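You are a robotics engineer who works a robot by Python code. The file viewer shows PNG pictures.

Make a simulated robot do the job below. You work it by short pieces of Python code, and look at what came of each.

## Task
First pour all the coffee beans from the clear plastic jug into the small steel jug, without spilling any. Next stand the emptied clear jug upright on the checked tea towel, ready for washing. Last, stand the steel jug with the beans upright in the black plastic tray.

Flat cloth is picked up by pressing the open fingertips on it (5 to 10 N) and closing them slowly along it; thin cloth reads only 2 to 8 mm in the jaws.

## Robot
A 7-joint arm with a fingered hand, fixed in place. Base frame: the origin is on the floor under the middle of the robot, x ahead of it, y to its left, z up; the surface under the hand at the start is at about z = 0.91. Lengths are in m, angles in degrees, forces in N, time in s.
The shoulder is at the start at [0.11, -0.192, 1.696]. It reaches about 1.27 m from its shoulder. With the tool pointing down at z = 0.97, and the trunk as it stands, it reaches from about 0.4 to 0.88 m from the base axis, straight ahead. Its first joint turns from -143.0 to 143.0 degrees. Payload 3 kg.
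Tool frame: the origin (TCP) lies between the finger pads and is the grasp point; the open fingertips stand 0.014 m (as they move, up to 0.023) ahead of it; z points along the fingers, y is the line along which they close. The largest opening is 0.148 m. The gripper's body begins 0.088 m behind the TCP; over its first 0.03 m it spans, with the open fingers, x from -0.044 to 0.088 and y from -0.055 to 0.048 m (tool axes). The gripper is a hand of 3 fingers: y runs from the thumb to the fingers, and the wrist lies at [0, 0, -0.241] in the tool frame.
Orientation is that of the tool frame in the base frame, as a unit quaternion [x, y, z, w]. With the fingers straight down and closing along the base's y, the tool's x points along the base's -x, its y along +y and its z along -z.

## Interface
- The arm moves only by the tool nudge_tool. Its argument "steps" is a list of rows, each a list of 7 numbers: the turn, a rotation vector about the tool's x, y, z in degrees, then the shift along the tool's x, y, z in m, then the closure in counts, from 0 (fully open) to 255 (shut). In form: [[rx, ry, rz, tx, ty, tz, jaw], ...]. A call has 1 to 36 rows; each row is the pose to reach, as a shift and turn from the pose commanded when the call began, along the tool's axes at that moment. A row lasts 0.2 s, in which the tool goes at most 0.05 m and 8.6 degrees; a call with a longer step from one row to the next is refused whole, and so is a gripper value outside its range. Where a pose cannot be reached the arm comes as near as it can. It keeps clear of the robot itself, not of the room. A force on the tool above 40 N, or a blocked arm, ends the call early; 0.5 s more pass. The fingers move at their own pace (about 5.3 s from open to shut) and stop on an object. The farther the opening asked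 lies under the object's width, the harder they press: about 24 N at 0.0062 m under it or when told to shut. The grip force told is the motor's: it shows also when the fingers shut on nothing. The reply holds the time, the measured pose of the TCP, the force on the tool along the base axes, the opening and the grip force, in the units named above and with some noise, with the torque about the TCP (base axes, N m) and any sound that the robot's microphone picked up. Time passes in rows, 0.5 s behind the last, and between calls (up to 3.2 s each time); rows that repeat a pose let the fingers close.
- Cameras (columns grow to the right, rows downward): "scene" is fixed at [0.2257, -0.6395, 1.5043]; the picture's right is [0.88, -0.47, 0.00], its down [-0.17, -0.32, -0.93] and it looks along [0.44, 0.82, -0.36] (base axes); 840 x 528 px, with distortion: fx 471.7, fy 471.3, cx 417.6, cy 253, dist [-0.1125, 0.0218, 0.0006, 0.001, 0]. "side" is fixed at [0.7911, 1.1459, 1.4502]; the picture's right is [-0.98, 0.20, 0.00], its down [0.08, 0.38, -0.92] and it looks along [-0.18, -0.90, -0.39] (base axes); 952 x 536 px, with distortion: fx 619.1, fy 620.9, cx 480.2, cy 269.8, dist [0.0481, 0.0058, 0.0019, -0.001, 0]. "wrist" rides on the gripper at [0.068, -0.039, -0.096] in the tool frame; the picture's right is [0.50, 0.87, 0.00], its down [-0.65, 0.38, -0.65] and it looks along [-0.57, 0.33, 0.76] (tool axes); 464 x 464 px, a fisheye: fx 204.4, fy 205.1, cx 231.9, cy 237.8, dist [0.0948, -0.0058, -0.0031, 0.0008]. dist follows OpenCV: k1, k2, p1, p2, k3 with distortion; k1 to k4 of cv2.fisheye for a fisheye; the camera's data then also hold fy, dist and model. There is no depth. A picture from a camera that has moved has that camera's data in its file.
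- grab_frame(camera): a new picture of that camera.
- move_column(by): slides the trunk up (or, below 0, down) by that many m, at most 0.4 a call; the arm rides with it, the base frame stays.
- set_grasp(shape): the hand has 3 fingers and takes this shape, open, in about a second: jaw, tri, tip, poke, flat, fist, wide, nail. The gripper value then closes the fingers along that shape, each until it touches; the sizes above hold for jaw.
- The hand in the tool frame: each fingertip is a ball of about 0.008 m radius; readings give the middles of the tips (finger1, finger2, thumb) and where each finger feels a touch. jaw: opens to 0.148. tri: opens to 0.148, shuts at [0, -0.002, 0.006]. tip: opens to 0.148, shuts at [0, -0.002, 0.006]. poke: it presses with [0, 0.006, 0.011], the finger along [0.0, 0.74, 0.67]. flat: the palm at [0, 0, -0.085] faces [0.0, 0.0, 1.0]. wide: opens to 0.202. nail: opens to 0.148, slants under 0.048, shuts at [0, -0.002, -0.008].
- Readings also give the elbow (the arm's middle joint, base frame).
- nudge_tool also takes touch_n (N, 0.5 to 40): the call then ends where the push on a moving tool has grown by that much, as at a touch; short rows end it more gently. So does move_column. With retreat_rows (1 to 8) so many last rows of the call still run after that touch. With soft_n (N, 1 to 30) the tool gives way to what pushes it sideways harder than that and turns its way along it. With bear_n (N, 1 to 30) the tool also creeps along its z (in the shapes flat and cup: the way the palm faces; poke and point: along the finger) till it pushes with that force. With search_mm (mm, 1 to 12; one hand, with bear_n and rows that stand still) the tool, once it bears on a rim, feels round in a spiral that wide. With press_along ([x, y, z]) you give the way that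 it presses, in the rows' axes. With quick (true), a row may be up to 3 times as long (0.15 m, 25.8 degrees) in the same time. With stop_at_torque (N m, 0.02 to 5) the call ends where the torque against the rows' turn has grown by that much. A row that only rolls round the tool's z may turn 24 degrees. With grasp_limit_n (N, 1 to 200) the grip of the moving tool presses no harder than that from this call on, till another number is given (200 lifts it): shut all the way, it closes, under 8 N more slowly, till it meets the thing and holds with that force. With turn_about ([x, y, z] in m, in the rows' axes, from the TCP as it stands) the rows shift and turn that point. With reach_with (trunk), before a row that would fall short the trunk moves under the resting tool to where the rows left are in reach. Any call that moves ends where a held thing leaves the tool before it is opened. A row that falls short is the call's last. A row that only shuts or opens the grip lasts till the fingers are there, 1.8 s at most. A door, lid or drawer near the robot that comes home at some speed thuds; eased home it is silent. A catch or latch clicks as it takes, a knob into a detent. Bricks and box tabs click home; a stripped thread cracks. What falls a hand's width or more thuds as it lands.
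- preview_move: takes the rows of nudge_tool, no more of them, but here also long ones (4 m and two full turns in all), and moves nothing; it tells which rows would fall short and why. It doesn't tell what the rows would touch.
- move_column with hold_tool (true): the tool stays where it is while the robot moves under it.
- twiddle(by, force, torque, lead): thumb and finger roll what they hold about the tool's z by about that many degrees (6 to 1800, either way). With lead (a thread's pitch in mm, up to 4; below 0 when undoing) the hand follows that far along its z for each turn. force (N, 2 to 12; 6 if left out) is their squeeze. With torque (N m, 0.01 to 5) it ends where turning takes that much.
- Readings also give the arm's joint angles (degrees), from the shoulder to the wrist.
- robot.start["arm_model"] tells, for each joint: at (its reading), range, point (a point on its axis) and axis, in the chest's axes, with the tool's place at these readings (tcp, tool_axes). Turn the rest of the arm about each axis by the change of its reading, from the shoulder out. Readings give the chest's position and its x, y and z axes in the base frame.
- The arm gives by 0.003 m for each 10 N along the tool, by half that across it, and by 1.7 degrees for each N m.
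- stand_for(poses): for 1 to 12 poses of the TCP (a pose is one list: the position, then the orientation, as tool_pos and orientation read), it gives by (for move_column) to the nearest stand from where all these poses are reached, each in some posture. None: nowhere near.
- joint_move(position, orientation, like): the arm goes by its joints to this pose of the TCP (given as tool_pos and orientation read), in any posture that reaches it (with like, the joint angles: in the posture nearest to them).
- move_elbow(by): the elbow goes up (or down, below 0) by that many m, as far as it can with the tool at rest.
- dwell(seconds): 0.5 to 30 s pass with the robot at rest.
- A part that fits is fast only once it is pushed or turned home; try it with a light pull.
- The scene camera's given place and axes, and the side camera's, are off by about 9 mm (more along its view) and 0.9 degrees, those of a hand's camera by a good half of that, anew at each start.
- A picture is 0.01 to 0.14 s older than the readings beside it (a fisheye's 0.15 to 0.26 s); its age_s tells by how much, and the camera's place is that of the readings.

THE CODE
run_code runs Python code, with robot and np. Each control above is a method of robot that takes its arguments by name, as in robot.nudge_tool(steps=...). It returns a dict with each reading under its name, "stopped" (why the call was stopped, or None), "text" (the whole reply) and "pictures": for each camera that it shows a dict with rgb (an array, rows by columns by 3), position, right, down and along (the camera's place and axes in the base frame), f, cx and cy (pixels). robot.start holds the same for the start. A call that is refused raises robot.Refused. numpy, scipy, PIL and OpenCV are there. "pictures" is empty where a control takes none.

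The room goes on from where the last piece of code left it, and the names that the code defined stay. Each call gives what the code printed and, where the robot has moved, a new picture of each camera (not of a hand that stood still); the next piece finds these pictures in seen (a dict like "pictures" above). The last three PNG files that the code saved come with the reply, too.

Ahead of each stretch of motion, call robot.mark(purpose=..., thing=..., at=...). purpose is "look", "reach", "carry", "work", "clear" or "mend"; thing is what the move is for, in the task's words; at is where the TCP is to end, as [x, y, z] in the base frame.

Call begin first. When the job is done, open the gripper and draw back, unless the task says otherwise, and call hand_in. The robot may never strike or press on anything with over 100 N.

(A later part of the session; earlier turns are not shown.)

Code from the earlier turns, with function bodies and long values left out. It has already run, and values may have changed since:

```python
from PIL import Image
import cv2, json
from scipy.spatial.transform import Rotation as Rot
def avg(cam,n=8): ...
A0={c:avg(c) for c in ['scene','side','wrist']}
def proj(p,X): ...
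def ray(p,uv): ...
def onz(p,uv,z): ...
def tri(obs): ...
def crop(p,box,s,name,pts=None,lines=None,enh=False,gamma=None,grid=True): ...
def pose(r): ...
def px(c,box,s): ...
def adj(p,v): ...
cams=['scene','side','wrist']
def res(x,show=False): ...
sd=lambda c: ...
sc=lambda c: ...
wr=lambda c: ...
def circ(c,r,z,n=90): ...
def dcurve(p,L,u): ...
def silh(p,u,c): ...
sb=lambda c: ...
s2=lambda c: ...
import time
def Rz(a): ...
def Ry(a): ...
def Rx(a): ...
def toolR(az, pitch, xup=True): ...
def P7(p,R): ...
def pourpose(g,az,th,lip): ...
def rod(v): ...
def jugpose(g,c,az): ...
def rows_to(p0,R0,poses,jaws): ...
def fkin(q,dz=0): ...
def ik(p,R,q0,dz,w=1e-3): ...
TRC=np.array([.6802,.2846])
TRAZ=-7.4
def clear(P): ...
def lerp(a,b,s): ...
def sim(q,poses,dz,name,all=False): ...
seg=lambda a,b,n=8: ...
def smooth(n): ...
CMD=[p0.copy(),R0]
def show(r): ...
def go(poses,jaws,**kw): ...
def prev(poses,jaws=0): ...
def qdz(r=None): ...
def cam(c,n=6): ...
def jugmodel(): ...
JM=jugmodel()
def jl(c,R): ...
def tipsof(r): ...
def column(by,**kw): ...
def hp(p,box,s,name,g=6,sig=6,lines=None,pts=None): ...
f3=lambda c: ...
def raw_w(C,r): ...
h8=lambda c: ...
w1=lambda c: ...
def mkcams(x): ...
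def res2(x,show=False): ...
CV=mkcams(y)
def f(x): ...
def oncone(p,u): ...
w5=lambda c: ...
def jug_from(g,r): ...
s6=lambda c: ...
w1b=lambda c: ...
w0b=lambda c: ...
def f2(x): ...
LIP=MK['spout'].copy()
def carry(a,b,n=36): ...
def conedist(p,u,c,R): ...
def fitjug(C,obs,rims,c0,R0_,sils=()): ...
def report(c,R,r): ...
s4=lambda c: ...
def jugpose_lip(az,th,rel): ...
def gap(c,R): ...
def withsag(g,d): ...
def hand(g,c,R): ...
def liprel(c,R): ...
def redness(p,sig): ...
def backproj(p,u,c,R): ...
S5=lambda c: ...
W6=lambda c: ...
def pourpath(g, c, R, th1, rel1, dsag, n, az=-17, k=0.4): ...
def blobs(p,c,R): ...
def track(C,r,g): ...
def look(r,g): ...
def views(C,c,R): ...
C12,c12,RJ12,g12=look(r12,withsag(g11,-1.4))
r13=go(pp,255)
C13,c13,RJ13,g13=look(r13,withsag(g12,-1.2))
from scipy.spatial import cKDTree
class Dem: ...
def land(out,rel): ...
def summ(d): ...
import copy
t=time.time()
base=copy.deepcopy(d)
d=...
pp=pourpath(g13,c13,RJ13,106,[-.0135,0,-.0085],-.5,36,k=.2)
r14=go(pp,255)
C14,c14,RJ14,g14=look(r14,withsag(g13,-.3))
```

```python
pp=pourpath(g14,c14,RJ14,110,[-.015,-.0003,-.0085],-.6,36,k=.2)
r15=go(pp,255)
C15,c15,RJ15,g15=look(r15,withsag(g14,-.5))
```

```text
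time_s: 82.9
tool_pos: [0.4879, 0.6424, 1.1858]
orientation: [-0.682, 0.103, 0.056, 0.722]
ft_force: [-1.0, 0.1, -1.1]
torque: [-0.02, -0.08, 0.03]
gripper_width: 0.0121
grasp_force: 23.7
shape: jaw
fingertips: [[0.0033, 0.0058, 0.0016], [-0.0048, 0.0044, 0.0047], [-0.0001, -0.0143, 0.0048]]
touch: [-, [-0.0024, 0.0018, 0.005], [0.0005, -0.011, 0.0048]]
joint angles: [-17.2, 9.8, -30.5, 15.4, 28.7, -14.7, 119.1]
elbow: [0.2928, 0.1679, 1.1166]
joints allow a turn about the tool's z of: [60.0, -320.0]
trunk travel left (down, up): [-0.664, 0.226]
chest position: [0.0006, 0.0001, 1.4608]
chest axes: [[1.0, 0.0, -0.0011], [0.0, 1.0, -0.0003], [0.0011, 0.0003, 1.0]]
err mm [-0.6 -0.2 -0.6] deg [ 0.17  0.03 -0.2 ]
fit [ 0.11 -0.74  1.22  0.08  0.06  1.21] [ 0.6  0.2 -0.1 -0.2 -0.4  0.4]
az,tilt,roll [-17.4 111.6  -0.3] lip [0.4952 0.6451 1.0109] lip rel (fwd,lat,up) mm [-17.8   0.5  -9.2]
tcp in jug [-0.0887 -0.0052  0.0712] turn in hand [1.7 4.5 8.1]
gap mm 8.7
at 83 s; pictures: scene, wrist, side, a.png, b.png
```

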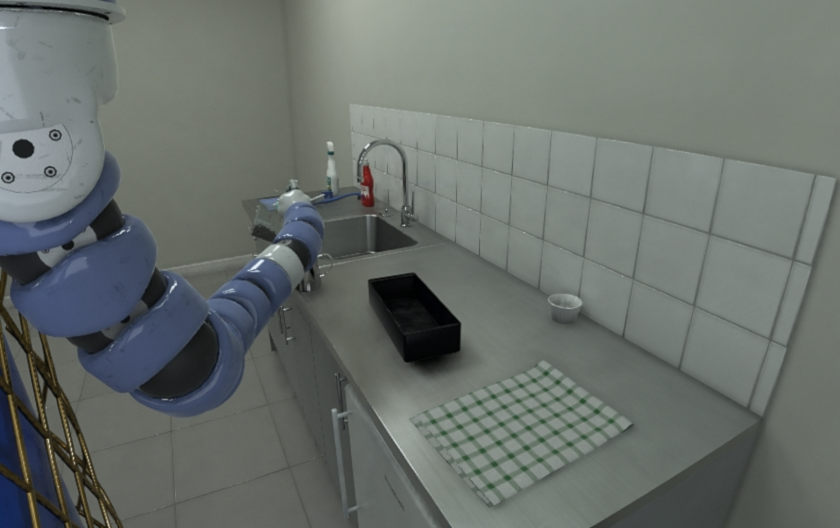

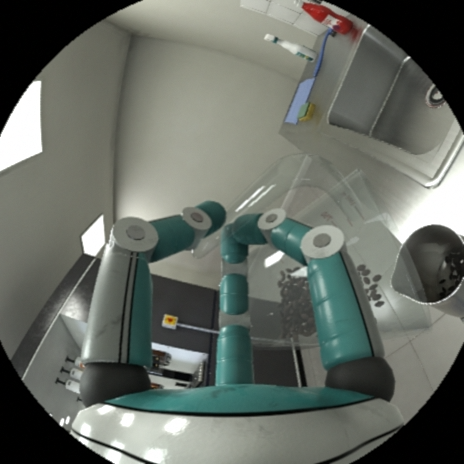

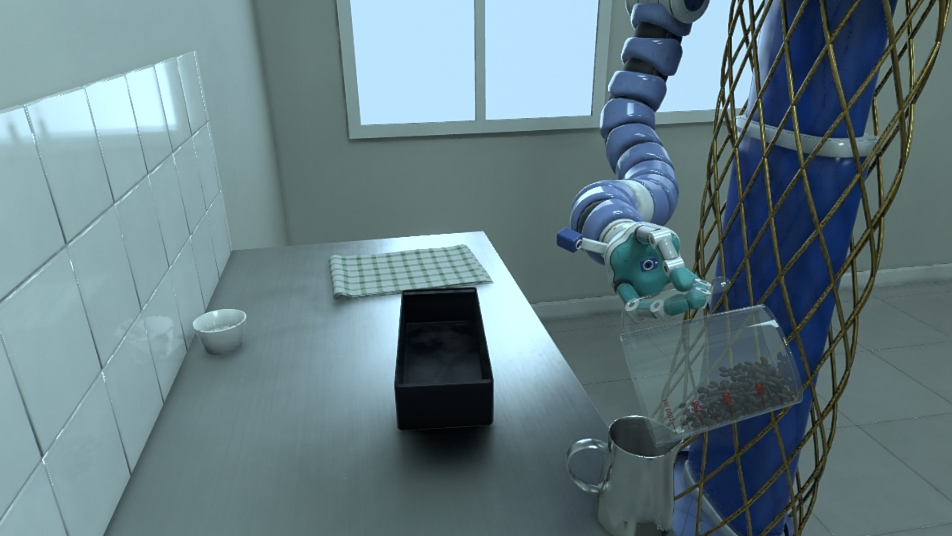

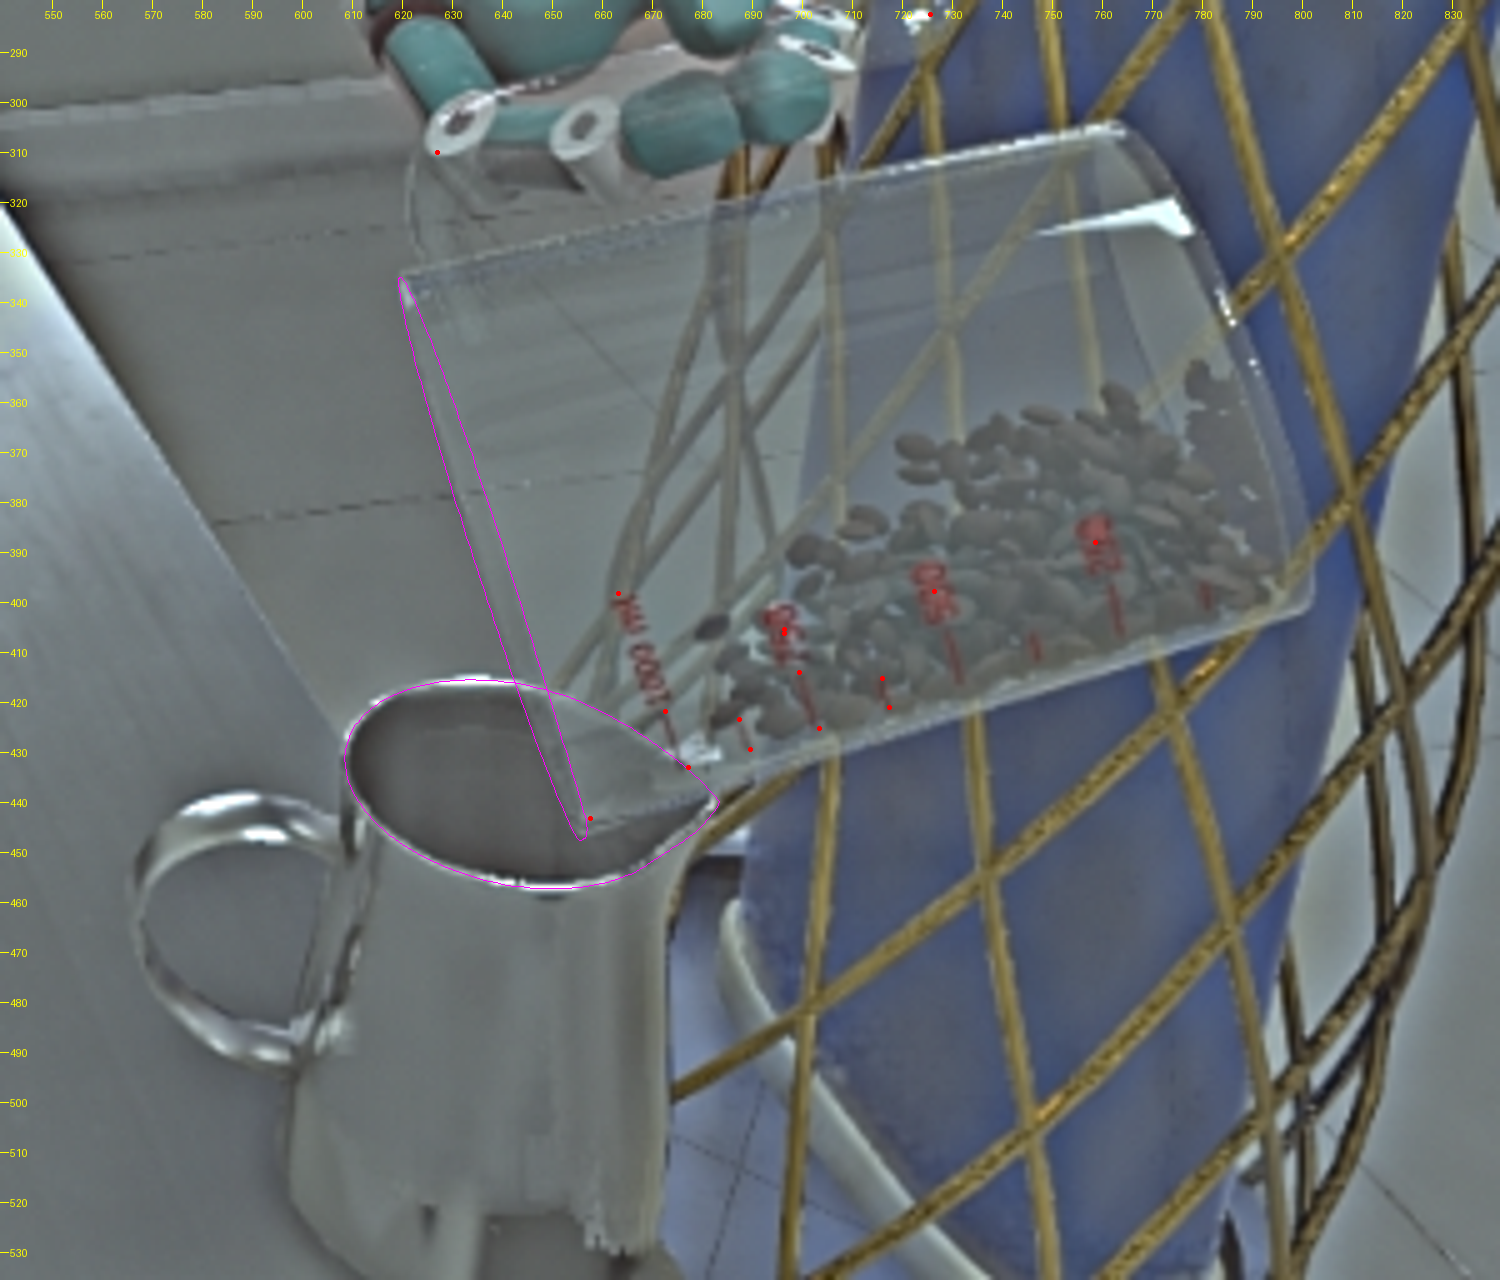

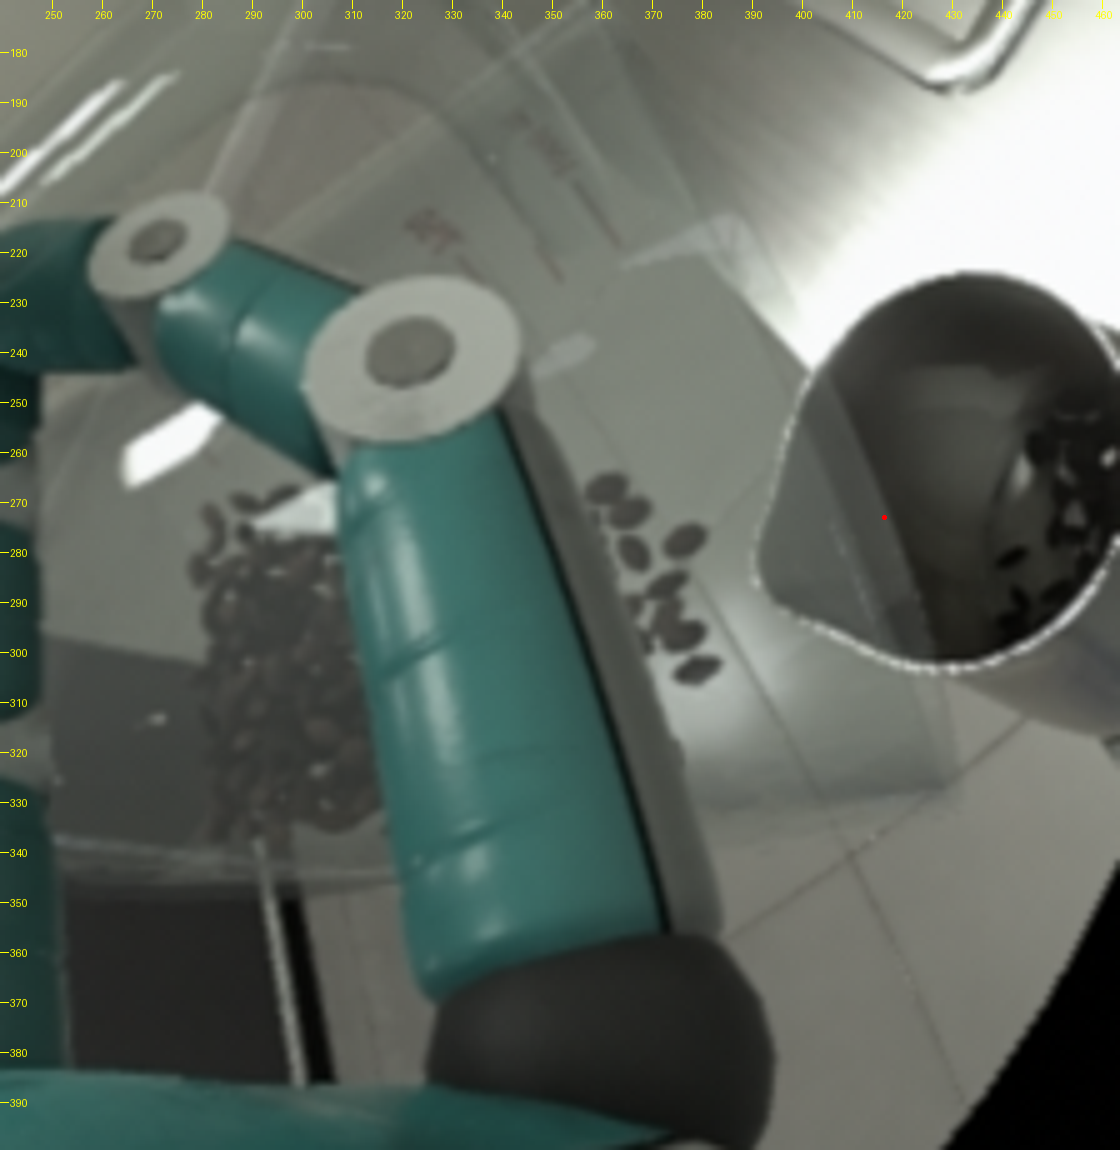

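```python
for mu,muw in [(.35,.4),(.45,.45),(.3,.5)]:
    d=Dem(mu=mu,muw=muw,N=380); d.run(0,0,.25); d.run(20,93,1.0); d.run(93,93,.5); d.run(104.5,104.5,1.2); print(mu,muw); summ(d); d.out=[]
    print('  height',round((.0485+.053*d.x[d.live,2]-d.x[d.live,0]).max(),3))
    for th in (114,117):
        e=copy.deepcopy(d); e.run(th,th+1.5,1.2); print(' ',th); summ(e)
```

```text
0.35 0.4
  out 71 dur 0.76 maxlat 0.0122 v 0.43 {-0.006: (0, 0), -0.01: (0, 0), -0.015: (0, 0), -0.02: (0, 0), -0.025: (0, 0)}
  height 0.048
  114
  out 308 dur 0.77 maxlat 0.027 v 0.62 {-0.006: (1, 0), -0.01: (0, 0), -0.015: (0, 0), -0.02: (0, 0), -0.025: (0, 0)}
  117
  out 308 dur 0.56 maxlat 0.0285 v 0.69 {-0.006: (1, 0), -0.01: (1, 0), -0.015: (0, 0), -0.02: (0, 0), -0.025: (0, 0)}
0.45 0.45
  out 4 dur 0.35 maxlat 0.0039 v 0.46 {-0.006: (0, 0), -0.01: (0, 0), -0.015: (0, 0), -0.02: (0, 0), -0.025: (0, 0)}
  height 0.082
  114
  out 376 dur 0.98 maxlat 0.0294 v 0.59 {-0.006: (2, 1), -0.01: (1, 0), -0.015: (1, 0), -0.02: (1, 0), -0.025: (0, 0)}
  117
  out 376 dur 0.6 maxlat 0.0312 v 0.67 {-0.006: (8, 2), -0.01: (2, 1), -0.015: (2, 0), -0.02: (1, 0), -0.025: (1, 0)}
0.3 0.5
  out 17 dur 0.51 maxlat 0.0064 v 0.4 {-0.006: (0, 0), -0.01: (0, 0), -0.015: (0, 0), -0.02: (0, 0), -0.025: (0, 0)}
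  height 0.043
  114
  out 308 dur 1.18 maxlat 0.0233 v 0.54 {-0.006: (0, 0), -0.01: (0, 0), -0.015: (0, 0), -0.02: (0, 0), -0.025: (0, 0)}
  117
  out 362 dur 1.01 maxlat 0.0264 v 0.62 {-0.006: (0, 0), -0.01: (0, 0), -0.015: (0, 0), -0.02: (0, 0), -0.025: (0, 0)}
at 83 s; pictures: none, as the robot has not moved
```

```python
def pourpath(g,c,R,th1,rel1,dsag,n,az=-17,k=.4):
    th0=R.as_euler('ZXY',degrees=True)[2]; rel0=liprel(c,R)
    a=hand(g,*jugpose_lip(az,th0,rel0)); dp=CMD[0]-a[0]; dR=(CMD[1]*a[1].inv()).as_rotvec()
    out=[]
    for s in np.linspace(0,1,n+1)[1:]:
        u=min(1,s/k); u=u*u*(3-2*u)
        p,Rr=hand(withsag(g,dsag*s),*jugpose_lip(az,th0+(th1-th0)*s,rel0+(np.array(rel1)-rel0)*u))
        out.append((p+dp,Rot.from_rotvec(dR)*Rr))
    return out
pp=pourpath(g15,c15,RJ15,117,[-.0175,0,-.0095],-.3,36,k=.2)
r16=go(pp,255)
C16,c16,RJ16,g16=look(r16,withsag(g15,0))
```

```text
time_s: 90.7
tool_pos: [0.5022, 0.6375, 1.1882]
orientation: [-0.67, 0.137, 0.09, 0.724]
ft_force: [0.3, -0.9, -1.2]
torque: [-0.01, -0.05, -0.03]
gripper_width: 0.0121
grasp_force: 23.7
shape: jaw
fingertips: [[0.0033, 0.0058, 0.0016], [-0.0048, 0.0044, 0.0047], [0.0001, -0.0151, 0.0049]]
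touch: [-, [-0.0032, 0.0023, 0.0055], [0.0005, -0.01, 0.0052]]
joint angles: [-14.1, 9.9, -31.0, 14.5, 31.4, -14.4, 121.7]
elbow: [0.3079, 0.1597, 1.1182]
joints allow a turn about the tool's z of: [50.0, -320.0]
trunk travel left (down, up): [-0.664, 0.226]
chest position: [0.0006, 0.0, 1.4608]
chest axes: [[1.0, 0.0, -0.0011], [0.0, 1.0, -0.0003], [0.0011, 0.0003, 1.0]]
err mm [-2.2  0.3  2.3] deg [-0.14  0.08 -0.18]
fit [-0.3   0.81 -0.48  0.09  0.03 -0.06] [ 0.5  0.  -0.3 -0.4 -0.3  0.2]
az,tilt,roll [-17.4 117.2  -0.5] lip [0.4925 0.6453 1.013 ] lip rel (fwd,lat,up) mm [-20.4   0.   -7.1]
tcp in jug [-0.0894 -0.0059  0.0715] turn in hand [1.8 4.6 8. ]
gap mm 9.1
at 91 s; pictures: scene, wrist, side, a.png, b.png
```

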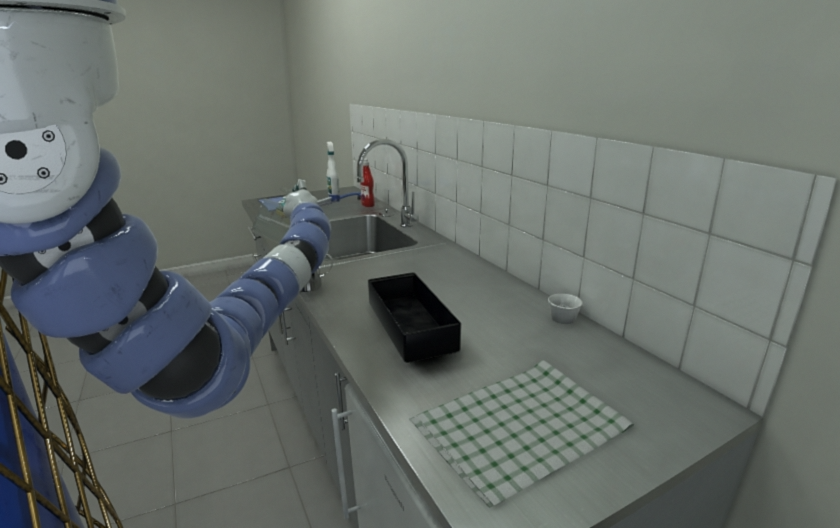

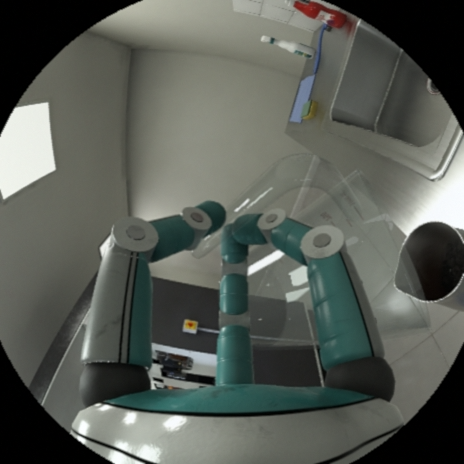

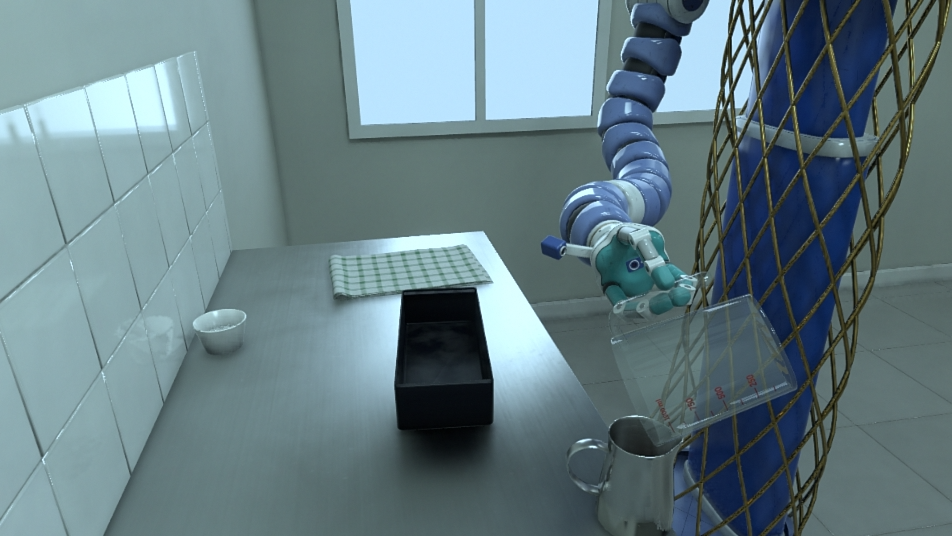

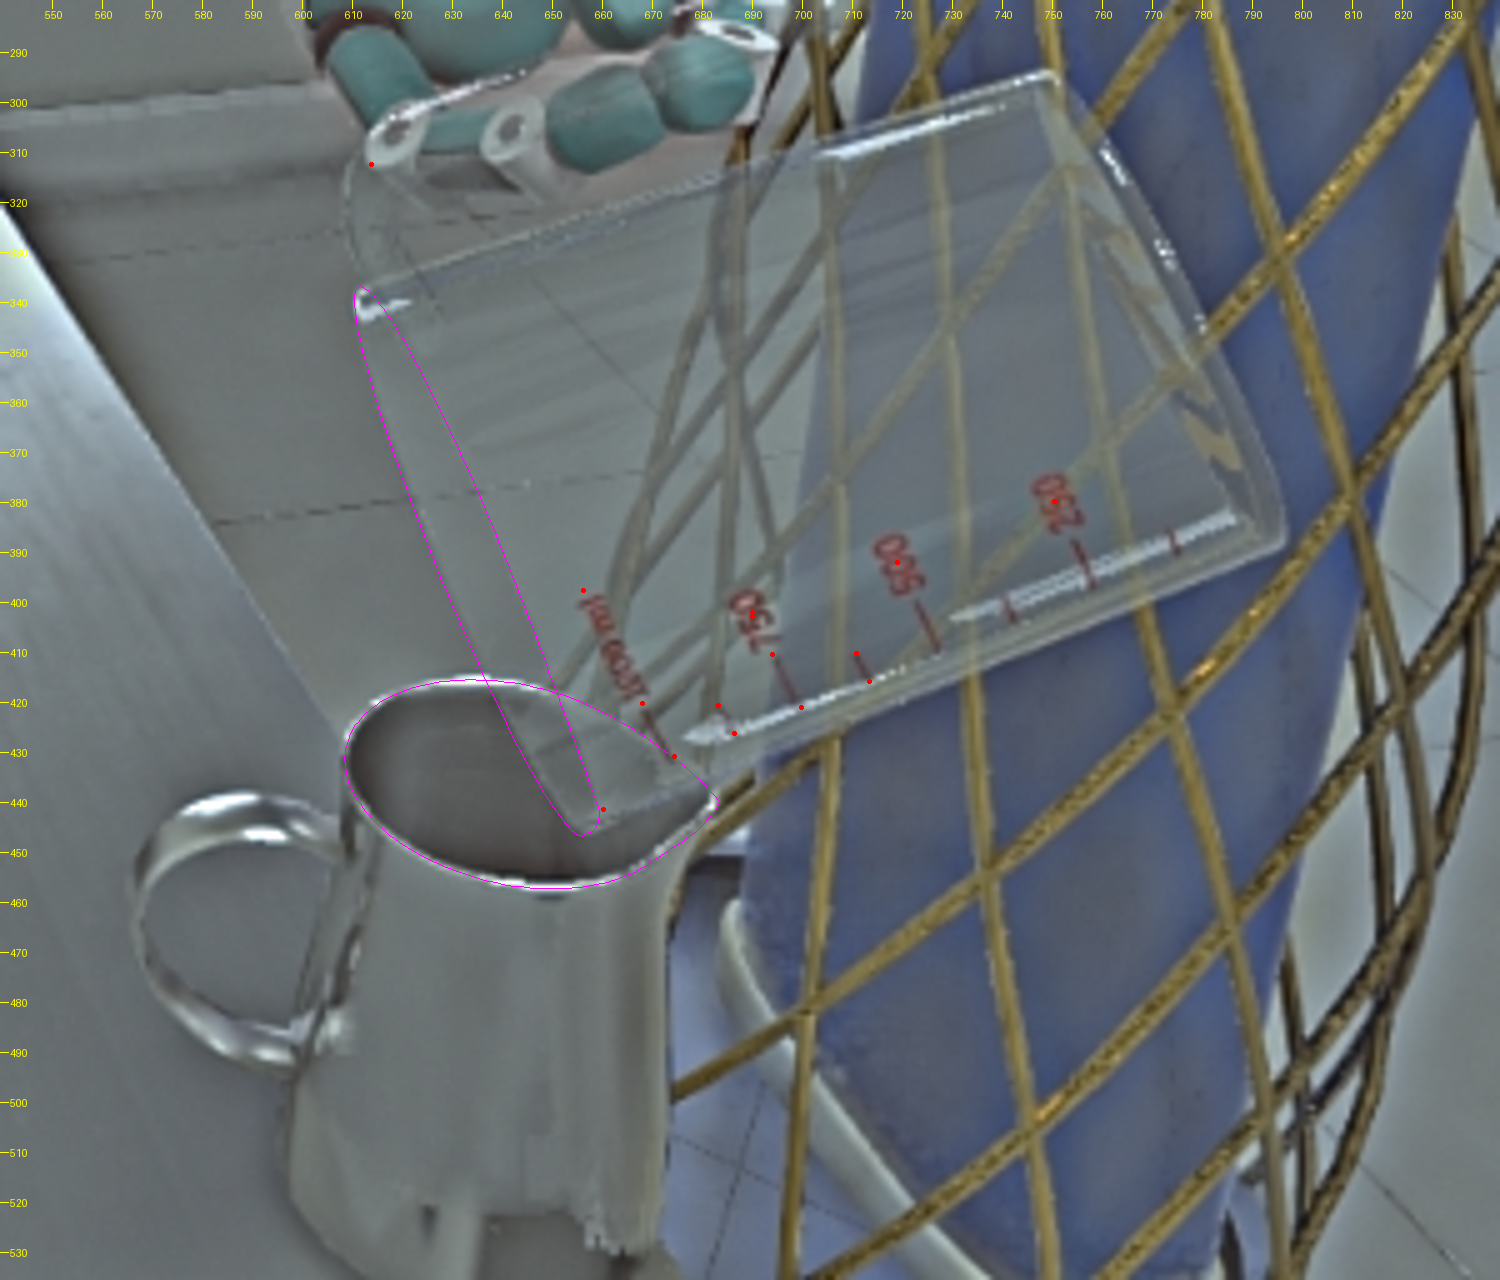

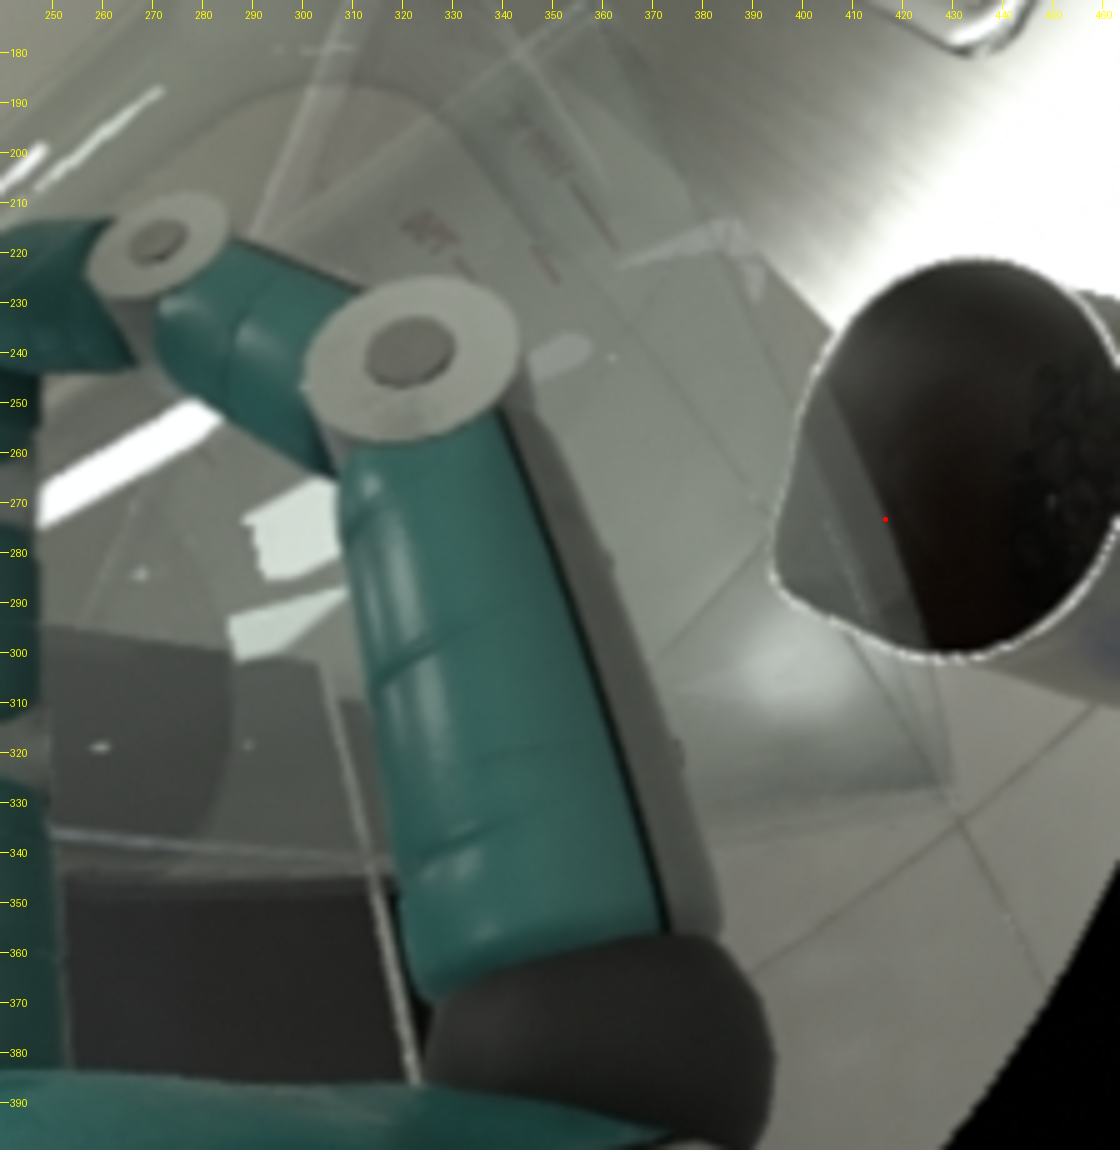

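```python
def diffimg(a,b,name,s=1):
    A=cv2.GaussianBlur(a['rgb'].astype(float).mean(2),(0,0),.8);B=cv2.GaussianBlur(b['rgb'].astype(float).mean(2),(0,0),.8)
    d=np.log(A+5)-np.log(B+5); d-=cv2.medianBlur(np.clip(d*100+128,0,255).astype(np.uint8),21)/100.-1.28
    im=Image.fromarray(np.clip(128+d*400,0,255).astype(np.uint8)); im.resize((int(im.width*s),int(im.height*s))).save(name)
diffimg(C16['side'],A0['side'],'a.png',1.5); diffimg(C16['scene'],A0['scene'],'b.png',1.6)
tw=[onz(CV['scene'],px(c,(350,255),5),.916) for c in [(296,821),(968,528),(1416,846),(715,1255)]]; print(np.array(tw),np.mean(tw,0))
TW=np.r_[np.mean(tw,0)[:2],.9175]
q16,dz=qdz()
gU=withsag(g16,12)
for d in (-.15,-.08):
  for taz in (-10,-20,-30,-40):
    T=hand(gU,TW+[.015,0,0],Rz(taz)); Tu=(T[0]+[0,0,.13],T[1]); T2=(T[0],T[1]*Rz(15)); T3=(T2[0]+T2[1].apply([0,0,-.05]),T2[1])
    a=(CMD[0]+[0,0,.07],CMD[1])
    q=sim(q16,seg(a,Tu),d,'up %d %.2f'%(taz,d)); q=sim(q,[T,T2],d,'  set'); q=sim(q,[T3],d,'  back'); q=sim(q,[(T3[0]+[-.02,0,.15],T3[1])],d,'  rise')
```

```text
[[ 0.5224 -0.0277  0.916 ]
 [ 0.8598  0.0007  0.916 ]
 [ 0.8653 -0.2361  0.916 ]
 [ 0.5462 -0.2552  0.916 ]] [ 0.6984 -0.1296  0.916 ]
up -10 -0.15 [ 34.7   5.8  -1.6  28.4  91.6 -39.   19.1] 0.0 [0.083 0.195 0.458 0.458 0.275]
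  set [ 33.7   3.8  -0.2  25.4  85.  -38.3  14. ] 0.0 [0.067 0.388 0.517 0.458 0.822]
  back [ 36.8   4.7   2.3  24.8  91.3 -39.   14.3] 0.0 [0.086 0.438 0.559 0.468 0.834]
  rise [ 39.2   6.8   1.8  28.7 103.  -39.   38.5] 0.0 [0.126 0.48  0.61  0.488 0.845]
up -20 -0.15 [ 35.7   2.9  -6.7  31.7  78.8 -39.   22.5] 0.0 [0.102 0.204 0.475 0.484 0.276]
  set [ 36.6   0.7  -5.5  28.4  73.4 -37.7  16.8] 0.0 [0.074 0.368 0.521 0.484 0.788]
  back [ 42.3   1.2  -3.9  28.4  79.3 -39.   18.3] 0.0 [0.086 0.416 0.565 0.502 0.801]
  rise [ 42.3   3.7  -3.1  32.3  92.2 -39.   44.2] 0.0 [0.126 0.46  0.617 0.522 0.819]
up -30 -0.15 [ 31.8   0.3 -10.   34.6  66.3 -38.1  23.9] 0.0 [0.124 0.214 0.49  0.505 0.277]
  set [ 34.6  -2.1  -9.6  31.   62.5 -36.2  17.6] 0.0 [0.074 0.342 0.521 0.505 0.749]
  back [ 42.1  -2.2  -8.5  31.5  68.2 -38.3  19.3] 0.0 [0.086 0.388 0.567 0.531 0.757]
  rise [ 40.9   0.7  -7.   35.7  80.4 -39.   47.2] 0.0 [0.144 0.437 0.62  0.551 0.786]
up -40 -0.15 [ 22.7   0.4  18.   36.3  85.9 -20.8  44.9] 0.0102 [0.114 0.224 0.499 0.514 0.278]
  set [ 15.3  -2.8  14.6  31.9  85.7 -19.1  35.4] 0.0 [0.074 0.314 0.517 0.522 0.762]
  back [ 25.1  -3.4  16.   33.   92.6 -20.7  33.1] 0.0 [0.086 0.358 0.565 0.554 0.798]
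  rise [ 36.    0.2  10.7  37.   92.2 -26.8  54.5] 0.0191 [0.201 0.413 0.609 0.559 0.825]
up -10 -0.08 [ 34.8   4.5  -1.4  27.   87.2 -39.    8.3] 0.0 [0.132 0.195 0.458 0.458 0.275]
  set [ 33.7   3.5  -0.3  23.1  80.1 -37.9   2.9] 0.0 [0.074 0.388 0.517 0.458 0.826]
  back [ 37.2   4.3   1.5  22.7  84.7 -39.    3.2] 0.0 [0.086 0.438 0.559 0.468 0.841]
  rise [ 38.4   5.2   3.   27.5  99.5 -39.   27.7] 0.0 [0.166 0.48  0.61  0.488 0.851]
up -20 -0.08 [ 36.9   1.4  -7.3  30.2  74.  -39.   10.8] 0.0 [0.149 0.204 0.475 0.484 0.276]
  set [ 38.5   0.3  -6.2  26.1  68.3 -37.3   5.2] 0.0 [0.074 0.368 0.521 0.484 0.782]
  back [ 44.1   0.6  -5.   26.2  72.7 -39.    6.5] 0.0 [0.086 0.416 0.565 0.502 0.798]
  rise [ 42.5   1.9  -2.5  31.   88.3 -39.   32.6] 0.0 [0.173 0.46  0.617 0.522 0.817]
up -30 -0.08 [ 33.5  -1.4 -11.1  33.   62.  -37.7  11.3] 0.0 [0.171 0.214 0.49  0.505 0.277]
  set [ 38.   -2.7 -10.6  28.5  58.4 -35.7   5.6] 0.0 [0.074 0.342 0.521 0.505 0.742]
  back [ 44.6  -2.8  -9.1  29.2  63.5 -37.8   7.3] 0.0 [0.086 0.388 0.567 0.531 0.75 ]
  rise [ 41.8  -1.4  -7.5  34.3  75.7 -39.   34.1] 0.0 [0.191 0.437 0.62  0.551 0.771]
up -40 -0.08 [ 25.   -3.1  -8.4  34.9  57.6 -32.5  16.8] 0.0 [0.193 0.224 0.503 0.522 0.278]
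  set [ 29.8  -4.5  -9.3  30.   57.6 -30.3  10.1] 0.0 [0.074 0.314 0.517 0.522 0.74 ]
  back [ 37.   -5.2  -7.5  31.2  63.2 -32.5  11.3] 0.0 [0.086 0.358 0.565 0.554 0.753]
  rise [ 35.3  -4.   -5.3  37.   69.8 -34.5  38. ] 0.0 [0.227 0.411 0.618 0.574 0.773]
at 91 s; pictures: a.png, b.png
```

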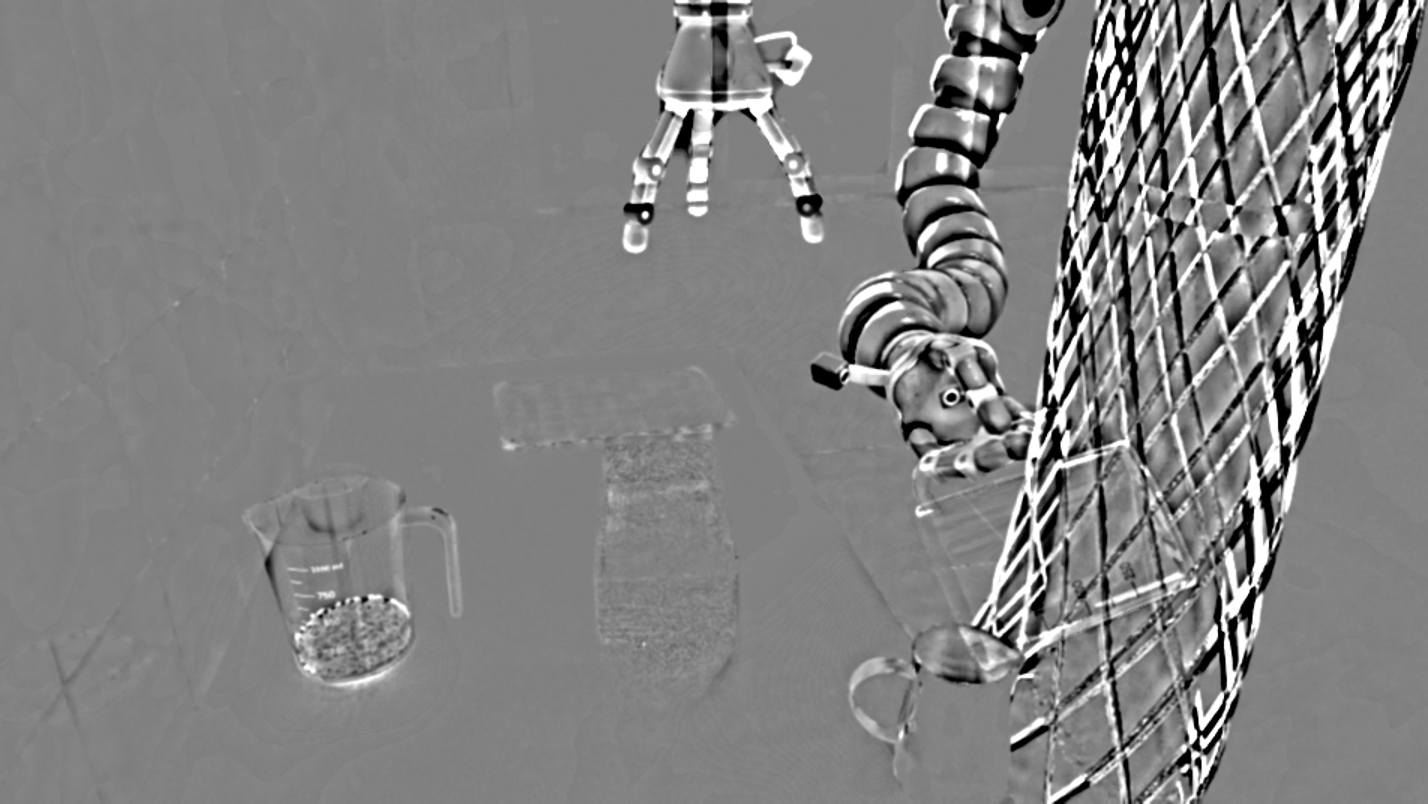

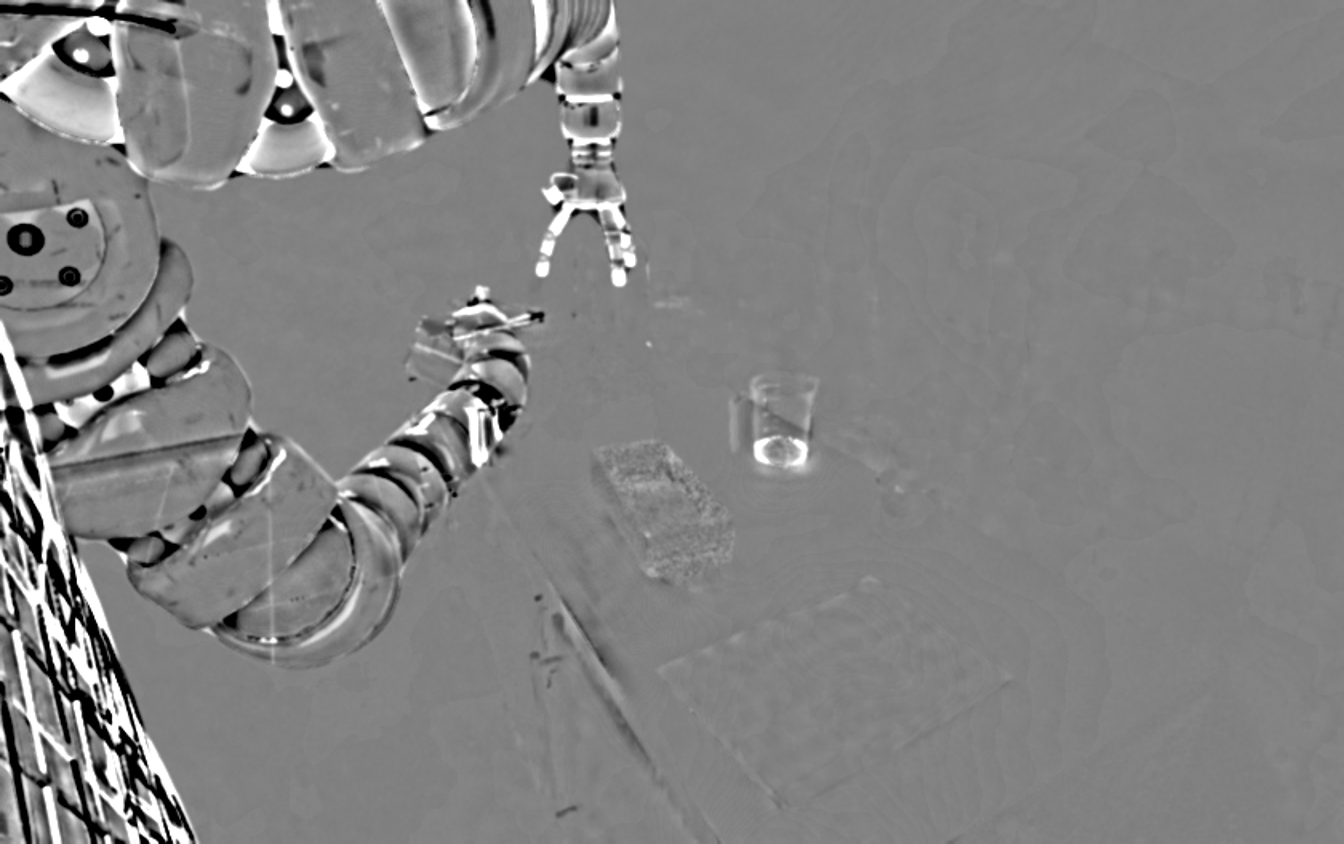

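```python
TP=np.array([.725,-.125,.9175]); TAZ=-25
T=hand(gU,TP,Rz(TAZ)); Tu=(T[0]+[0,0,.035],T[1])
def bez(P,s): P=np.array(P,float); return (1-s)**3*P[0]+3*s*(1-s)**2*P[1]+3*s*s*(1-s)*P[2]+s**3*P[3]
ss=lambda u:(lambda v:v*v*(3-2*v))(np.clip(u,0,1))
a=tuple(CMD); B=[a[0],a[0]+[0,0,.13],Tu[0]+[0,0,.21],Tu[0]]
path=[(bez(B,ss(t)),lerp(a,Tu,ss((t-.13)/.72))[1]) for t in np.linspace(0,1,37)[1:]]
allj=np.vstack([JM[0],JM[1],(JM[0][::2][:90]+JM[1])/2])
for i,(p,Rt) in enumerate(path):
    g=withsag(g16,12*ss((i/36-.13)/.5)); R=Rt*g[1].inv(); X=p+R.apply(allj-g[0])
    ds=np.hypot(np.maximum(np.hypot(X[:,0]-.525,X[:,1]-.635)-.065,0),np.maximum(X[:,2]-1.021,0)).min()
    L=Rz(-TRAZ).apply(X-[*TRC,.947]); dt=np.linalg.norm(np.maximum(np.abs(L)-[.066,.153,.035],0),axis=1).min()
    if i%2 or i<8: print(i,p.round(3),round(gap(p-R.apply(g[0]),R),3),round(ds,3),round(dt,3),X[:,2].min().round(3))
sim(q16,path[1::2],dz,'to towel')
T2=(T[0],T[1]*Rz(15)); T3=(T2[0]+T2[1].apply([0,0,-.05]),T2[1])
prev(path,255); prev(path[1::2]+[T,T2,T3,(T3[0]+[-.02,0,.15],T3[1])],255)
```

```text
0 [0.504 0.637 1.187] 0.009 0.0 0.205 1.011
1 [0.504 0.637 1.189] 0.011 0.0 0.206 1.013
2 [0.505 0.636 1.193] 0.014 0.0 0.208 1.017
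3 [0.505 0.635 1.199] 0.017 0.002 0.209 1.023
4 [0.506 0.631 1.205] 0.021 0.008 0.209 1.029
5 [0.507 0.626 1.211] 0.025 0.014 0.207 1.035
6 [0.508 0.617 1.218] 0.028 0.021 0.202 1.042
7 [0.51  0.605 1.225] 0.029 0.028 0.193 1.049
9 [0.517 0.569 1.237] 0.068 0.043 0.164 1.063
11 [0.527 0.515 1.246] 0.106 0.088 0.123 1.078
13 [0.54  0.445 1.248] 0.139 0.121 0.113 1.095
15 [0.556 0.362 1.244] 0.179 0.181 0.121 1.089
17 [0.573 0.272 1.232] 0.243 0.268 0.098 1.076
19 [0.59  0.182 1.214] 0.337 0.363 0.082 1.064
21 [0.605 0.099 1.189] 0.445 0.454 0.081 1.053
23 [0.619 0.029 1.16 ] 0.547 0.532 0.108 1.043
25 [ 0.629 -0.024  1.129] 0.625 0.594 0.142 1.032
27 [ 0.636 -0.061  1.097] 0.673 0.635 0.17 1.017
29 [ 0.639 -0.081  1.069] 0.696 0.656 0.188 0.997
31 [ 0.641 -0.09   1.045] 0.703 0.664 0.196 0.974
33 [ 0.641 -0.092  1.03 ] 0.705 0.666 0.199 0.958
35 [ 0.642 -0.093  1.024] 0.705 0.666 0.199 0.952
to towel [ 34.5   0.1  -8.3  30.5  67.6 -37.2   7.6] 0.0 [0.099 0.185 0.5   0.484 0.167]
max step 0.04702311272881212 7.4508589383158155
every row is in reach
fingertips at the last pose, as now bent (base frame): [[0.644, -0.093, 1.028], [0.646, -0.092, 1.018], [0.628, -0.083, 1.017]]
max step 0.15132745950421547 14.999999999999993
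every row is in reach
fingertips at the last pose, as now bent (base frame): [[0.603, -0.137, 1.153], [0.603, -0.135, 1.143], [0.586, -0.125, 1.147]]
at 91 s; pictures: scene, wrist, side
```

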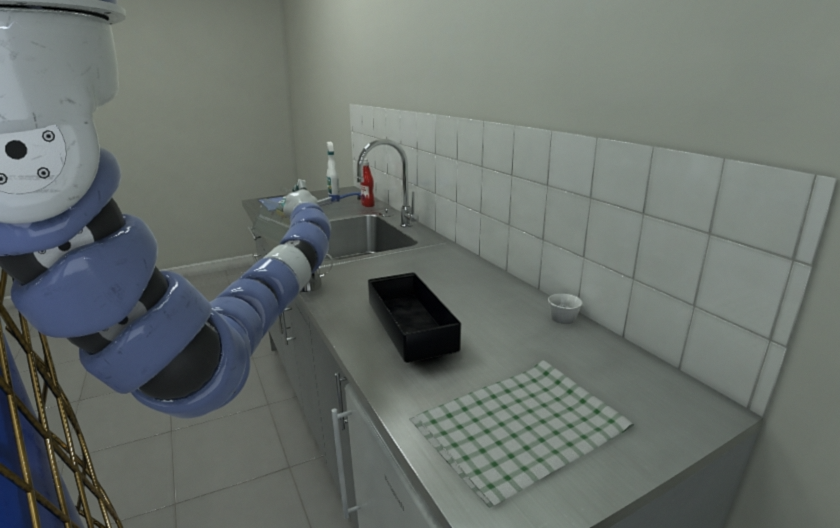

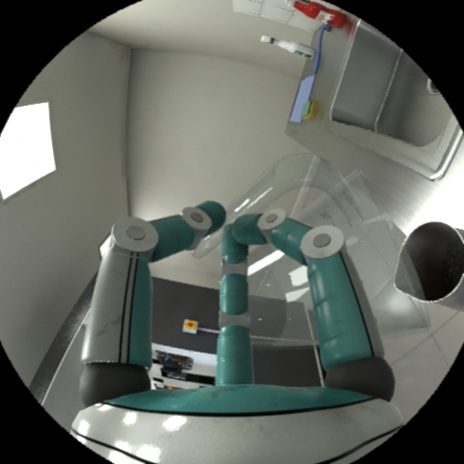

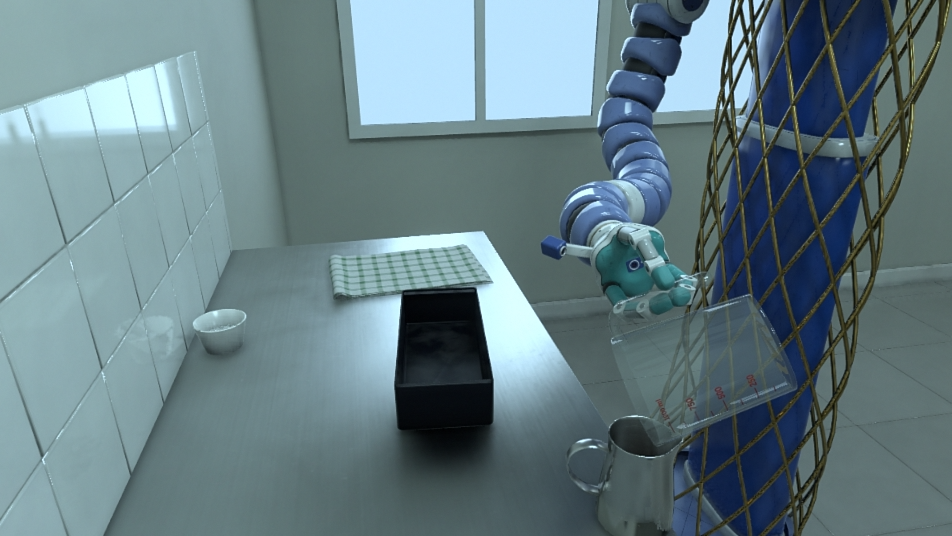

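```python
path=[(p+[0,0,.022*ss((i+1)/7)*(1-ss((i-9)/12))],R) for i,(p,R) in enumerate(path)]
robot.mark(purpose='carry',thing='emptied clear jug onto the checked tea towel',at=[float(v) for v in T[0]])
r17=go(path,255)
C17={c:cam(c) for c in cams}
L=jl(*jug_from(gU,r17))
hp(C17['side'],(330,150,500,300),8,'a.png',g=2.5,lines=L)
hp(C17['wrist'],(170,120,464,370),5,'b.png',g=2.5,lines=L)
hp(C17['scene'],(450,290,620,450),8,'c.png',g=2.5,lines=L)
```

```text
time_s: 99.3
tool_pos: [0.638, -0.0926, 1.0234]
orientation: [0.586, 0.521, 0.578, -0.227]
ft_force: [0.0, -0.8, -2.3]
torque: [0.04, 0.12, 0.0]
gripper_width: 0.0116
grasp_force: 23.8
shape: jaw
fingertips: [[0.0011, 0.0071, 0.001], [-0.0068, 0.0033, 0.0059], [0.0002, -0.0133, 0.0043]]
touch: [[0.0211, 0.009, -0.008], [-0.0033, 0.0018, 0.0042], [-0.0024, -0.0098, 0.0048]]
joint angles: [25.2, 1.0, 6.7, 29.9, 89.5, -29.7, 12.7]
elbow: [0.2764, -0.3308, 0.9693]
joints allow a turn about the tool's z of: [160.0, -180.0]
trunk travel left (down, up): [-0.664, 0.226]
chest position: [0.0015, -0.0018, 1.4616]
chest axes: [[1.0, 0.0, -0.001], [0.0, 1.0, 0.0016], [0.001, -0.0016, 1.0]]
err mm [-3.5 -0.  -0.6] deg [0.28 0.15 0.16]
at 99 s; pictures: scene, wrist, side, a.png, b.png, c.png
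```

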